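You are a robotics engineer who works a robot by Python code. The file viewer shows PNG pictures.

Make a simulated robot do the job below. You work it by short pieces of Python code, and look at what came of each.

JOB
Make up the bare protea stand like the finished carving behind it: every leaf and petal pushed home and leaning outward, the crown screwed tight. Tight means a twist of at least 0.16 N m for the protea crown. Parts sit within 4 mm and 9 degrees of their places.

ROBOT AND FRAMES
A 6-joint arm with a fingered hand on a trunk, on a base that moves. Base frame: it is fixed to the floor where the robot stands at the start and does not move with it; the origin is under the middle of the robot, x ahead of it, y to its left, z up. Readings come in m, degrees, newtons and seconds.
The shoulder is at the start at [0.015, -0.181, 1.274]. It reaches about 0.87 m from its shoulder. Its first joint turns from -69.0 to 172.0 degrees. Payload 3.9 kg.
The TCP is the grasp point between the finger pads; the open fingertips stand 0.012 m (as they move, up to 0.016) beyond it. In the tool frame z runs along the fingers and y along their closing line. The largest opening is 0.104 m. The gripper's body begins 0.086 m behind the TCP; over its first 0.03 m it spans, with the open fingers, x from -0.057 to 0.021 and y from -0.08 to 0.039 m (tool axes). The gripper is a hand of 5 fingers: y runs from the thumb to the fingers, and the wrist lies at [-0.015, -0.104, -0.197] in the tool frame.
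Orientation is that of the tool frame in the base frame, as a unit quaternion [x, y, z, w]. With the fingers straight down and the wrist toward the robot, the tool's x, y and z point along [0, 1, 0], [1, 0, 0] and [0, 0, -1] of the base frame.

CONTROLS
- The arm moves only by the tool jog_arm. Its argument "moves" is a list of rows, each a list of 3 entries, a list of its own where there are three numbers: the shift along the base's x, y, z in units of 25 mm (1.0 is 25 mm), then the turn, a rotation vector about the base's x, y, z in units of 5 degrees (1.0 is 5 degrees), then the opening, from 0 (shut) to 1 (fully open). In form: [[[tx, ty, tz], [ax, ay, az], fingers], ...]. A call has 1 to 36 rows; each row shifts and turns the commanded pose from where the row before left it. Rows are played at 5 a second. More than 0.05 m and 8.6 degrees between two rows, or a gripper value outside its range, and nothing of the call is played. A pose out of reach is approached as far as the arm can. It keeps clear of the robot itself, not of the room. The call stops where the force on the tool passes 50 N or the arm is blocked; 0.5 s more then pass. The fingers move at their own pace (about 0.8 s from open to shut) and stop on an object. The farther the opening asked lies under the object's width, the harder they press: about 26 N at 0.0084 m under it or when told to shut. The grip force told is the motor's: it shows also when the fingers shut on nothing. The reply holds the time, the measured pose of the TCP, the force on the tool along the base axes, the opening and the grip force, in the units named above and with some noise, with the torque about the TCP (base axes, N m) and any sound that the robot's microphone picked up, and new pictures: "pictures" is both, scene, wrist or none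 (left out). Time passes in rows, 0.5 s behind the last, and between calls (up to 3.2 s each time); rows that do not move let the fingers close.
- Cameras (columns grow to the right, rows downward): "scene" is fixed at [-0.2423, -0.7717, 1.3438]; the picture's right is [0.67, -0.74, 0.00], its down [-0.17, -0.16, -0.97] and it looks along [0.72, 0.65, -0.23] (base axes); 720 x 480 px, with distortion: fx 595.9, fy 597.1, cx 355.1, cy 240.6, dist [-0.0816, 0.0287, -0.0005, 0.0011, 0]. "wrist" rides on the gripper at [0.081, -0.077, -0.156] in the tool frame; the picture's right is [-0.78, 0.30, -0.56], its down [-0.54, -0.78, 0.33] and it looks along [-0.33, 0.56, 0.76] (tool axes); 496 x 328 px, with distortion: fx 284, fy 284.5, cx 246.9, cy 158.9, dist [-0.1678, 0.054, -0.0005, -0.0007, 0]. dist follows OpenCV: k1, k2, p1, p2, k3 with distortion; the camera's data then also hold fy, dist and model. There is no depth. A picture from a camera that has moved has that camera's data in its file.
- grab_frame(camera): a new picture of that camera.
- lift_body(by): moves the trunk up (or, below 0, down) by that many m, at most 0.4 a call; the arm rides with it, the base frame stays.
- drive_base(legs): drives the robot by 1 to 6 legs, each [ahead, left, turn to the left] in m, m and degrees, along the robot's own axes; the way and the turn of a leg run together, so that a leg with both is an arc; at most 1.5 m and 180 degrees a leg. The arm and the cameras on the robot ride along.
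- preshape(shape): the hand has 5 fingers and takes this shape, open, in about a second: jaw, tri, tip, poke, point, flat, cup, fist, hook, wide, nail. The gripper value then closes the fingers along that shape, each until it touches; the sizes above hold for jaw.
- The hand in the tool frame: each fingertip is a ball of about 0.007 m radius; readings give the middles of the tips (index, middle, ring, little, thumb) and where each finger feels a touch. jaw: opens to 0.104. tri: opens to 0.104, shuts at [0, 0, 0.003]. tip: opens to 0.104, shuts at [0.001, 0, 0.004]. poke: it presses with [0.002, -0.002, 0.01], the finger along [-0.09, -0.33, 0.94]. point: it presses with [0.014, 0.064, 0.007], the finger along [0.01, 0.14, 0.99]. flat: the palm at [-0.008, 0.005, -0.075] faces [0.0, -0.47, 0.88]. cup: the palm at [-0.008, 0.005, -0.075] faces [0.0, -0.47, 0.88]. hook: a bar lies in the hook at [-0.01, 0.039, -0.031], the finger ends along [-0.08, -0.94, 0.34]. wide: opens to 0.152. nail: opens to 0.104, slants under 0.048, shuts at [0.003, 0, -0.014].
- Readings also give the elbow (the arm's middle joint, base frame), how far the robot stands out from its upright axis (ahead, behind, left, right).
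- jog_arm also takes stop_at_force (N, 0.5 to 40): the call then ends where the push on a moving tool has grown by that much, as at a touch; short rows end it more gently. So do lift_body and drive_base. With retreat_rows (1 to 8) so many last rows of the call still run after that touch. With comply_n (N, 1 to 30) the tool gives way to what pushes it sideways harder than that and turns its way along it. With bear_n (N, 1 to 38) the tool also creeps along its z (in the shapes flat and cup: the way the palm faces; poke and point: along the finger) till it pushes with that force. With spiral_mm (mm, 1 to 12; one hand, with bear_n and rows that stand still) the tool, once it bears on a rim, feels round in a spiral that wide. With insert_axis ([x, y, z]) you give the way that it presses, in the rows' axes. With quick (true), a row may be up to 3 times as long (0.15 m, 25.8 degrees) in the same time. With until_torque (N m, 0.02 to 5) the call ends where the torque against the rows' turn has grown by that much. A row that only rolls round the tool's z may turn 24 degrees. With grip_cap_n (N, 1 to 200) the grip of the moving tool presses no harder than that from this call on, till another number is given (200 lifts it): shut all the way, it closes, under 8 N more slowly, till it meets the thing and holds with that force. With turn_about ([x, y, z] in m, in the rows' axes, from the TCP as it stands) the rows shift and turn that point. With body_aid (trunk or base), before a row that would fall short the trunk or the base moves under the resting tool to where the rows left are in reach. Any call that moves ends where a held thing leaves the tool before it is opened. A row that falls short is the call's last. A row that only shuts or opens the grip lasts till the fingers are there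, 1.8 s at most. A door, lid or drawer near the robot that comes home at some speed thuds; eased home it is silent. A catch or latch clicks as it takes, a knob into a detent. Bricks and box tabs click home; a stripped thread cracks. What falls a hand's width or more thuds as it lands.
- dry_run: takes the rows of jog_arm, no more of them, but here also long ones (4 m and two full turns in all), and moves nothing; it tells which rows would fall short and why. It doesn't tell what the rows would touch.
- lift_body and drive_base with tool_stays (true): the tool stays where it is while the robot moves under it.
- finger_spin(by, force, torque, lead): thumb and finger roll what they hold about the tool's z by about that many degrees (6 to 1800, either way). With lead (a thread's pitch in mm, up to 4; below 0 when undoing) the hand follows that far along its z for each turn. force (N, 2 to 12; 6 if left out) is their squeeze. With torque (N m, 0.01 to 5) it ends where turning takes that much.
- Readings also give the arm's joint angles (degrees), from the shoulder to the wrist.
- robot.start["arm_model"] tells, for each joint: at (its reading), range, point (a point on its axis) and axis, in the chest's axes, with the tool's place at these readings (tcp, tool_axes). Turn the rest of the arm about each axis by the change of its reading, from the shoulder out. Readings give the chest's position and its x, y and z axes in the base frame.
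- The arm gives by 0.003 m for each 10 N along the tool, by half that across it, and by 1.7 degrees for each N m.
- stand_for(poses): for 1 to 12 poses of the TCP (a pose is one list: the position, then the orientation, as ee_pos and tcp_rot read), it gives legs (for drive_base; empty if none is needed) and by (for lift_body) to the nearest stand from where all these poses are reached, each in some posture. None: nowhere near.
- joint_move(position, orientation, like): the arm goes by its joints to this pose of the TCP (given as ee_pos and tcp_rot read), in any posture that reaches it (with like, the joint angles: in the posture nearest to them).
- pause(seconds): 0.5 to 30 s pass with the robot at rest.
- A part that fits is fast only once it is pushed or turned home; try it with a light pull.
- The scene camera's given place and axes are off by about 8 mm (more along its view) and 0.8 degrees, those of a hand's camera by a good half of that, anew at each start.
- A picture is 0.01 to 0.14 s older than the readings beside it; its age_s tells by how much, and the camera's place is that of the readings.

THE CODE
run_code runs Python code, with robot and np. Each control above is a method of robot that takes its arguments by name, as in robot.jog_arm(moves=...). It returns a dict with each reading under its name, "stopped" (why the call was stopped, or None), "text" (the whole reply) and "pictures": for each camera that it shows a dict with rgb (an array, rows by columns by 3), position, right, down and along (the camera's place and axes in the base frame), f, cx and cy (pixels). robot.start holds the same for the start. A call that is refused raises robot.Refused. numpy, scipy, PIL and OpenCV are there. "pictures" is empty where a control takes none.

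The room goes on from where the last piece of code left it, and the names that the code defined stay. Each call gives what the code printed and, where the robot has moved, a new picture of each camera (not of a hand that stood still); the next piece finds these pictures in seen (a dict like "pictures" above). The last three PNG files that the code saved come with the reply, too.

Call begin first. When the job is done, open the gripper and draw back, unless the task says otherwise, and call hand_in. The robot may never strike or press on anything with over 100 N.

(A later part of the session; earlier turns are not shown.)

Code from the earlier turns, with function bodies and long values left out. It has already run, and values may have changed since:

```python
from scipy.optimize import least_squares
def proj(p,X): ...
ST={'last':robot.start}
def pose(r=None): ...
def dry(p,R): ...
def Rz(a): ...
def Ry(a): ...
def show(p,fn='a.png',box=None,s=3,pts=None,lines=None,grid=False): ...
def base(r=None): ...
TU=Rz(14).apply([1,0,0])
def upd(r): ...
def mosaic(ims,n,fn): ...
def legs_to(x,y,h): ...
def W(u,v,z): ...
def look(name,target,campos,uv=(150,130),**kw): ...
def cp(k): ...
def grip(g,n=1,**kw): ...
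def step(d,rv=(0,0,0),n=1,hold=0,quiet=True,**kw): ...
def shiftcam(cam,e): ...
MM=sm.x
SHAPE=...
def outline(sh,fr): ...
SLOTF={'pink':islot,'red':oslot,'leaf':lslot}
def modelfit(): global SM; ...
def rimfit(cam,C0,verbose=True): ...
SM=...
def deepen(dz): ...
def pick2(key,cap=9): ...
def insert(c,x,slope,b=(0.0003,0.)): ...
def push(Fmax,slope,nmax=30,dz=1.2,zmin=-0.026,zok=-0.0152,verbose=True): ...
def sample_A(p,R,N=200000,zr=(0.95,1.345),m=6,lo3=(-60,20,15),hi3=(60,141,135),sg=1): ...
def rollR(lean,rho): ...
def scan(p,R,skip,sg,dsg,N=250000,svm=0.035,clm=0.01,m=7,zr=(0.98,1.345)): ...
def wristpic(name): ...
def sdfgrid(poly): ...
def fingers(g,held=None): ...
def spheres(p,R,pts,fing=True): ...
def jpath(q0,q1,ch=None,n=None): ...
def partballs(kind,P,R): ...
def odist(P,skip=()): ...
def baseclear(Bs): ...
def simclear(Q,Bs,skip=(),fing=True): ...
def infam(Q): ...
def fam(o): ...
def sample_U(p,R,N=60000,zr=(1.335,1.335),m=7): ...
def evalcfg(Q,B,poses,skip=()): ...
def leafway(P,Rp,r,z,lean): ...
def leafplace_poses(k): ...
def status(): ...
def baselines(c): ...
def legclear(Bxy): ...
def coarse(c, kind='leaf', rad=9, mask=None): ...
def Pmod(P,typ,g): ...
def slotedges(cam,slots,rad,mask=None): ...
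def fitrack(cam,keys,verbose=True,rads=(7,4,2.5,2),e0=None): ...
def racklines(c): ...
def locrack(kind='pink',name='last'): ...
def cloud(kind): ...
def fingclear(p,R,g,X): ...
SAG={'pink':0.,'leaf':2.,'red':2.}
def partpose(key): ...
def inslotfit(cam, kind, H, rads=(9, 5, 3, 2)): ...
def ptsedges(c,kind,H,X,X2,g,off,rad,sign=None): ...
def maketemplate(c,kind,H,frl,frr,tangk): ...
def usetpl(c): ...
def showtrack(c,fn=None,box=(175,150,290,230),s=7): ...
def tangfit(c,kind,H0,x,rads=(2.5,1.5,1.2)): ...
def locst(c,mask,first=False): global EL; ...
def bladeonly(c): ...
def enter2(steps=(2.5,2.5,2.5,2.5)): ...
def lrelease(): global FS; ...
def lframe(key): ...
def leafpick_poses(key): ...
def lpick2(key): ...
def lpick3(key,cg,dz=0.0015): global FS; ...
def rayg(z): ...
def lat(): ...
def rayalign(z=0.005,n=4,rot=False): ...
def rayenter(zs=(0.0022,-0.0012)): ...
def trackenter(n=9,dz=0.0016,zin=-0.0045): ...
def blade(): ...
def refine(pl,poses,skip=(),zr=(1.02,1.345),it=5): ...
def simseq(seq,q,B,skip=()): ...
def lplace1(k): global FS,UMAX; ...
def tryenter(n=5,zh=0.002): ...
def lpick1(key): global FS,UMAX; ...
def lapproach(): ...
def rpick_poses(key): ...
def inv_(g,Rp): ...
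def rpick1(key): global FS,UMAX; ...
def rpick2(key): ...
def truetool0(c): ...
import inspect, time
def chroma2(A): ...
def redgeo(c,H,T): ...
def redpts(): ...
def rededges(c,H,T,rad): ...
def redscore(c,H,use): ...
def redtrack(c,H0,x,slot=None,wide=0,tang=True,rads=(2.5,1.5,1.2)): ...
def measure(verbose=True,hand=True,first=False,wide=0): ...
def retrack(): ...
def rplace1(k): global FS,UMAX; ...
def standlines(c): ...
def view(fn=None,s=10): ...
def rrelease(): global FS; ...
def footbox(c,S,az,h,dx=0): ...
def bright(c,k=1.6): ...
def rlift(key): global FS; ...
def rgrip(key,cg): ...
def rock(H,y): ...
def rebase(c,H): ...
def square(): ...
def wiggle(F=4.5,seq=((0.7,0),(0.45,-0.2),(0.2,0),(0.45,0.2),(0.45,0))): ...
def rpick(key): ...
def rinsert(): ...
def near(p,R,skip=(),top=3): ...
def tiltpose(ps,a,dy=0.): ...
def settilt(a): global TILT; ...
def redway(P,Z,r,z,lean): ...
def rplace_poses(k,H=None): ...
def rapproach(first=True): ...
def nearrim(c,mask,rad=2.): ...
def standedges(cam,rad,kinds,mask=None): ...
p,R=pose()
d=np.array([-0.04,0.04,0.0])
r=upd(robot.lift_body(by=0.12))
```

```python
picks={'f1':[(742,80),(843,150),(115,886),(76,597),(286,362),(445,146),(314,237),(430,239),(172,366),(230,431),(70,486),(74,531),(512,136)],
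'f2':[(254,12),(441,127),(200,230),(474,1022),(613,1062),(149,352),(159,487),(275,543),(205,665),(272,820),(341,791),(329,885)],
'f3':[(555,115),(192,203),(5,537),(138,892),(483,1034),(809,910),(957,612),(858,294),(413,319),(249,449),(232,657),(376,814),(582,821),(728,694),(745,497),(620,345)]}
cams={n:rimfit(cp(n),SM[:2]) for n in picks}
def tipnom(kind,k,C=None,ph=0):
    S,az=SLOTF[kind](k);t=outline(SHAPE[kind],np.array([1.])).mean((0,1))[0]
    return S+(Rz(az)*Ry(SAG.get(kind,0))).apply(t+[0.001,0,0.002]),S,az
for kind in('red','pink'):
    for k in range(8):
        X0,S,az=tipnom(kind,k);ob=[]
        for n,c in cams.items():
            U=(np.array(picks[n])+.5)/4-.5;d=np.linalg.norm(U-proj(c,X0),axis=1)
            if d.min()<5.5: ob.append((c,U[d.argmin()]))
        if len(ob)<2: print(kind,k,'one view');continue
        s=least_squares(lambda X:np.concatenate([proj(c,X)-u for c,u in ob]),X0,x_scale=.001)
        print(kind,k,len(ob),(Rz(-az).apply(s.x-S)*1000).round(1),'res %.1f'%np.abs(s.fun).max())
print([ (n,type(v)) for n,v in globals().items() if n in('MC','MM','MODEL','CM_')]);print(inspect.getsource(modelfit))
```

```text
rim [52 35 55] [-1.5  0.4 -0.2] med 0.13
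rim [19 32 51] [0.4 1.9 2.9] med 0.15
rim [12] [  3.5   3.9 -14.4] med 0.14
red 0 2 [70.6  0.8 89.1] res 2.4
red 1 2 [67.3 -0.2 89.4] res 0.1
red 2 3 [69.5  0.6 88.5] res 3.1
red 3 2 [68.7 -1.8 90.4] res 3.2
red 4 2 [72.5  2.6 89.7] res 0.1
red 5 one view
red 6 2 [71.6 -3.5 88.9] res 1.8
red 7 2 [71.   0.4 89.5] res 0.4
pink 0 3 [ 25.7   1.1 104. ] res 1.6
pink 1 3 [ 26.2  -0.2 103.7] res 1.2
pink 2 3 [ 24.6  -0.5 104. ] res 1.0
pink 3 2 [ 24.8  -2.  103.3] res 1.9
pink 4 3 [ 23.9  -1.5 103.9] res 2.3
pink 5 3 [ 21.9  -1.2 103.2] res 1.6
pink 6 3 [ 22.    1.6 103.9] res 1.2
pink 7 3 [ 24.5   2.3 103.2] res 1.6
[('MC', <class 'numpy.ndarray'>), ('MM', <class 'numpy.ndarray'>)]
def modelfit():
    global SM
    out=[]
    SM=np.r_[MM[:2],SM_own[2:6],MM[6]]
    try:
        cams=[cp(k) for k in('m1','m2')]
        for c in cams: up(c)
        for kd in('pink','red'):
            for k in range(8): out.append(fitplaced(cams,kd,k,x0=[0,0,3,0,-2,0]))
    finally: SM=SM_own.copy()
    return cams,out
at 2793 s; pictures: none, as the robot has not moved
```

```python
def tipsolve(cams,picks,sc,free=(),tol=6):
    obs={}
    for kind in('red','pink'):
        for k in range(8):
            X0,S,az=tipnom(kind,k);ob=[]
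            for n,c in cams.items():
                U=(np.array(picks[n])+.5)/sc-.5;d=np.linalg.norm(U-proj(c,X0),axis=1)
                if d.min()<tol: ob.append((n,U[d.argmin()]))
            if len(ob)>=1: obs[(kind,k)]=(X0,S,az,ob)
    keys=list(obs);nf=len(free)
    def f(y):
        cc={n:(shiftcam(c,y[6*free.index(n):6*free.index(n)+6]) if n in free else c) for n,c in cams.items()};X=y[6*nf:].reshape(-1,3)
        return np.concatenate([(proj(cc[n],X[i])-u)/0.5 for i,kk in enumerate(keys) for n,u in obs[kk][3]]+[y[:6*nf]/0.005]+[(X[i]-obs[kk][0])/0.02 for i,kk in enumerate(keys)])
    s=least_squares(f,np.r_[np.zeros(6*nf),np.concatenate([obs[kk][0] for kk in keys])],x_scale=.001,loss='soft_l1');X=s.x[6*nf:].reshape(-1,3)
    for i,kk in enumerate(keys):
        if len(obs[kk][3])>=2: print(kk,len(obs[kk][3]),(Rz(-obs[kk][2]).apply(X[i]-obs[kk][1])*1000).round(1))
cams['f3']=cp('f3');print('mine');tipsolve(cams,picks,4,free=['f3'])
mp={'m1':[(448,92),(477,241),(449,392),(364,514),(215,555),(62,373),(143,45),(430,152),(468,220),(467,310),(374,430),(315,386),(303,236)],
'm2':[(x-992,y) for x,y in[(1318,15),(1430,72),(1453,222),(1430,347),(1365,472),(1259,561),(1137,506),(1131,275),(1421,187),(1445,210),(1363,230),(1451,299),(1424,381),(1316,353),(1381,438),(1333,442)]]}
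SMk=SM.copy()
try:
    SM=np.r_[MM[:2],SMk[2:6],MM[6]];mc={n:rimfit(cp(n),MM[:2]) for n in mp};print('model');tipsolve(mc,mp,2,tol=7)
finally: SM=SMk
```

```text
mine
('red', 0) 2 [72.1 -0.6 89.5]
('red', 1) 2 [71.1 -0.3 88.7]
('red', 2) 3 [71.   0.2 88.9]
('red', 3) 2 [71.1  0.8 89.9]
('red', 4) 3 [71.6  1.2 89.3]
('red', 6) 3 [71.4 -0.4 88.8]
('red', 7) 3 [70.9  0.3 89.5]
('pink', 0) 3 [ 26.4  -0.7 104.3]
('pink', 1) 3 [ 26.6  -0.5 103.8]
('pink', 2) 3 [ 25.4  -0.4 104.2]
('pink', 3) 2 [ 25.7  -0.7 103.3]
('pink', 4) 3 [ 25.7   1.1 104. ]
('pink', 5) 3 [ 26.6   0.3 103.5]
('pink', 6) 3 [ 26.5  -0.1 104.4]
('pink', 7) 3 [ 26.7  -0.3 103.7]
rim [74 68 19] [ 0.6 -0.2 -1.4] med 0.15
rim [61 11  4] [-0.5  1.8  0. ] med 0.19
model
('red', 0) 2 [67.   2.1 91.7]
('red', 6) 2 [64.9  1.  92.6]
('red', 7) 2 [62.8 -0.4 91.8]
('pink', 0) 2 [ 23.    0.9 104.8]
('pink', 1) 2 [ 20.9   0.8 105.4]
('pink', 6) 2 [ 21.1   1.5 104.4]
at 2793 s; pictures: none, as the robot has not moved
```

```python
grip(1.0,5);FS=fingers(1.0)
l=legs_to(*(base()[:2]-0.12*TU[:2]),0);r=upd(robot.drive_base(legs=[[l[0],l[1],0.]]));print(r['stopped']);status()
upd(robot.pause(seconds=3));now=robot.grab_frame(camera='scene')['pictures']['scene'];st=robot.start['pictures']['scene']
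b=(0,150,720,480);mosaic([show(st,None,b,2),show(now,None,b,2)],1,'a.png');show(now,'b.png',(170,165,430,370),6);print(ST['last']['finger_gap'],ST['last'].get('touch'))
```

```text
None
base [-0.301  0.486 31.4    1.284] uv [-0.764  0.456] baseclear 0.401 arm clear 0.201 q [-11. 124.   0.  64. -64.  95. -58.] tcp [0.3345 0.2202 1.2517] fam True
0.1031 None
at 2800 s; pictures: scene, wrist, a.png, b.png
```

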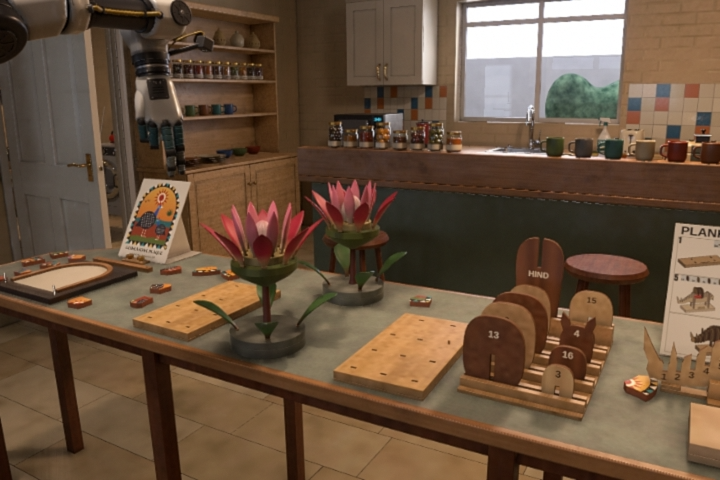

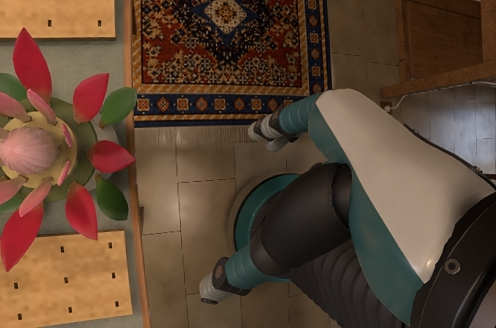

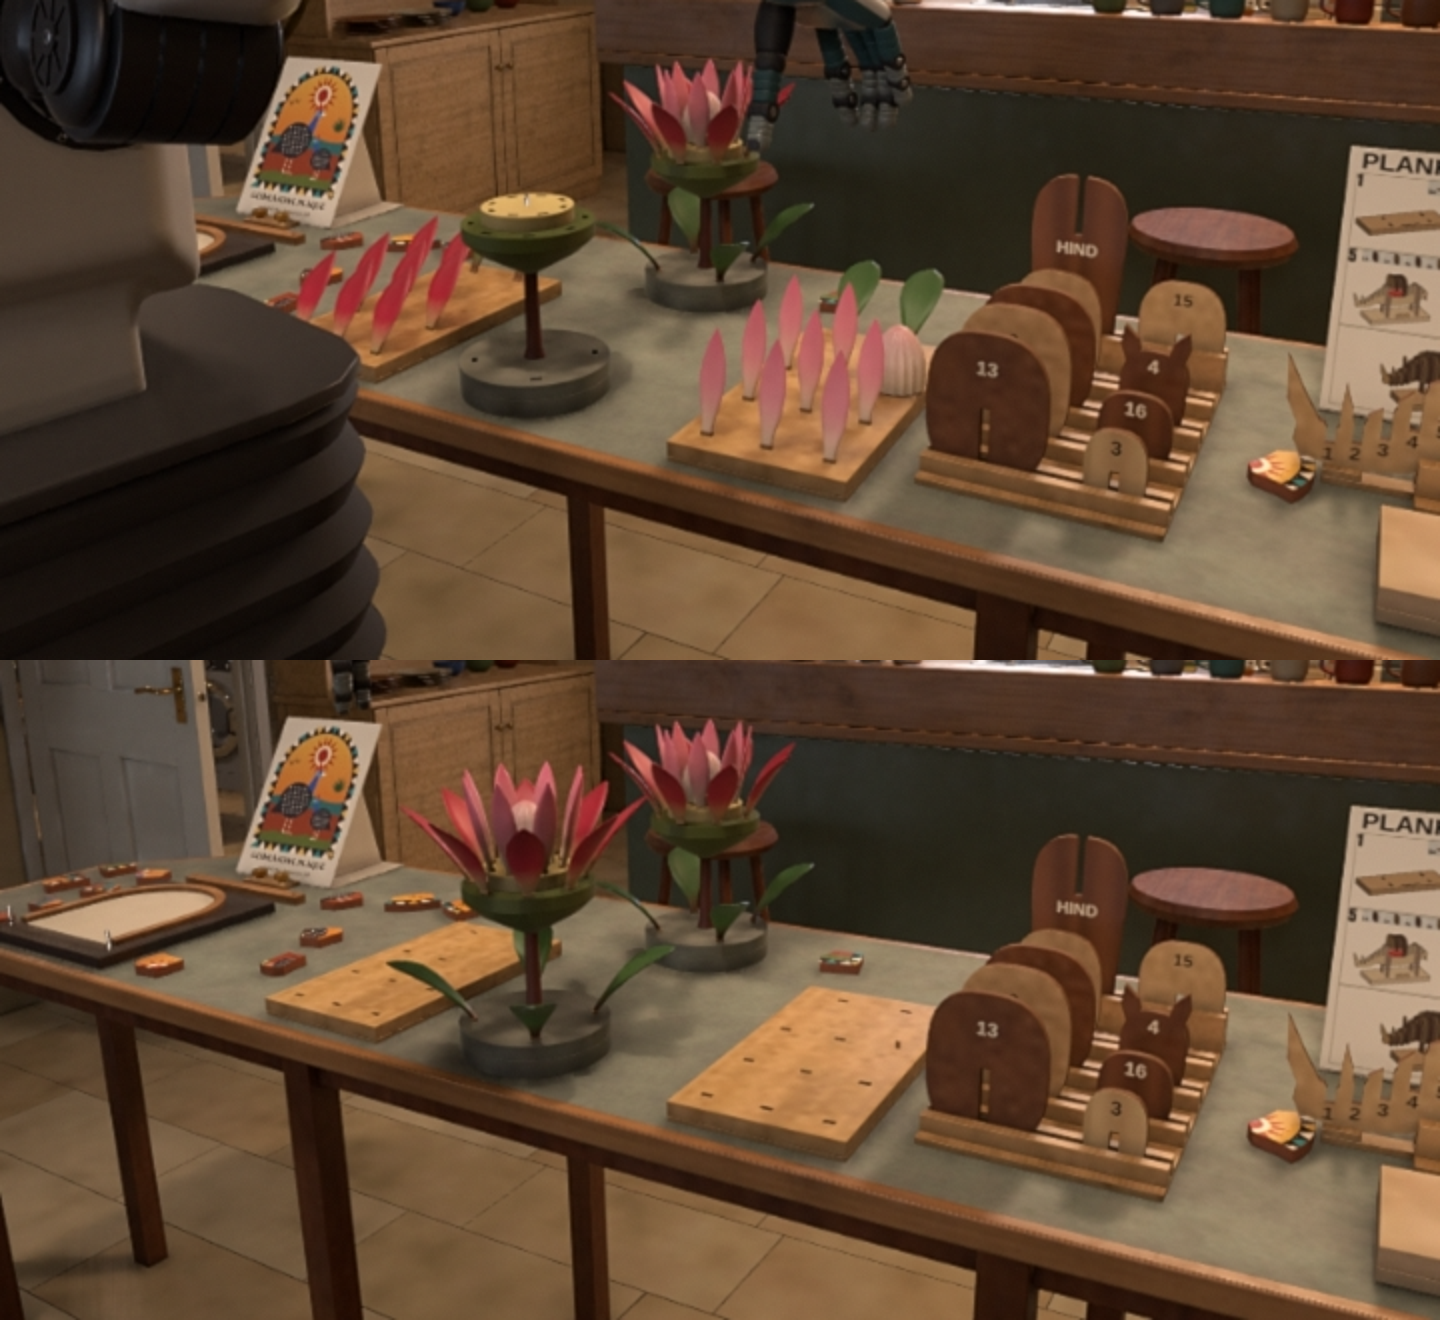

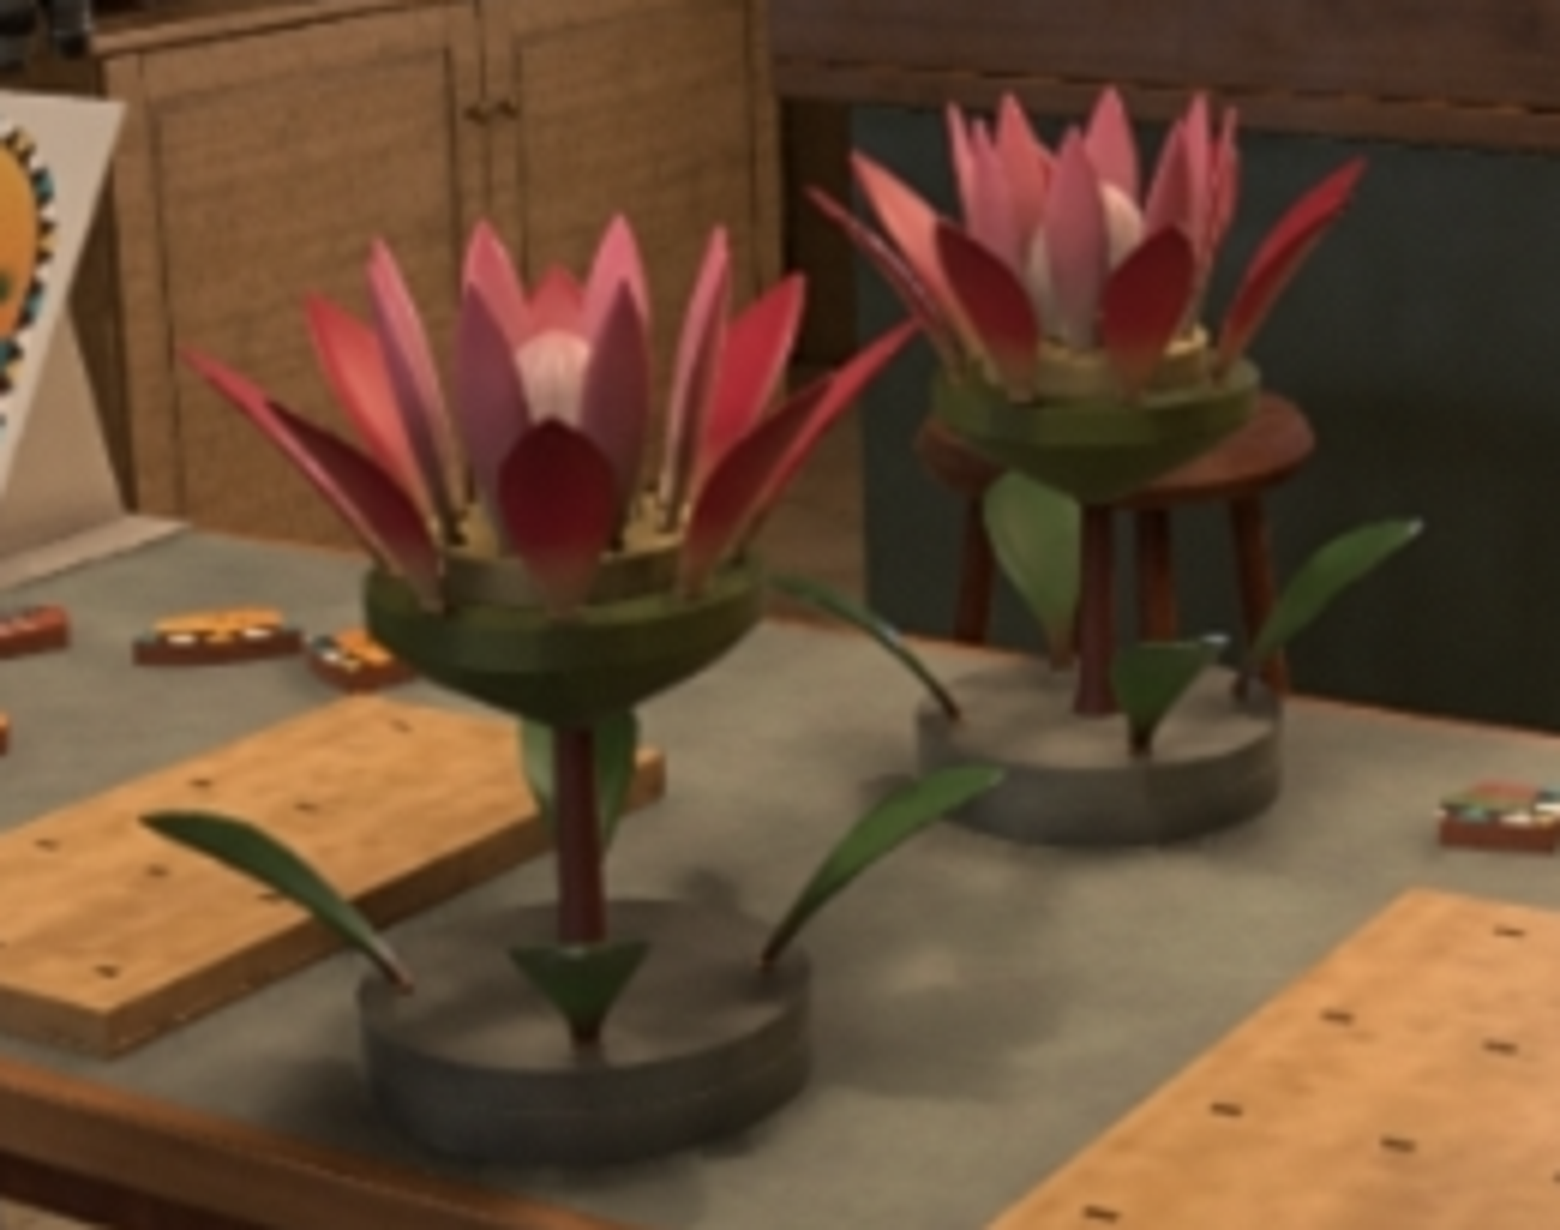

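Request:
hand_in()

```text
Handed in.
```

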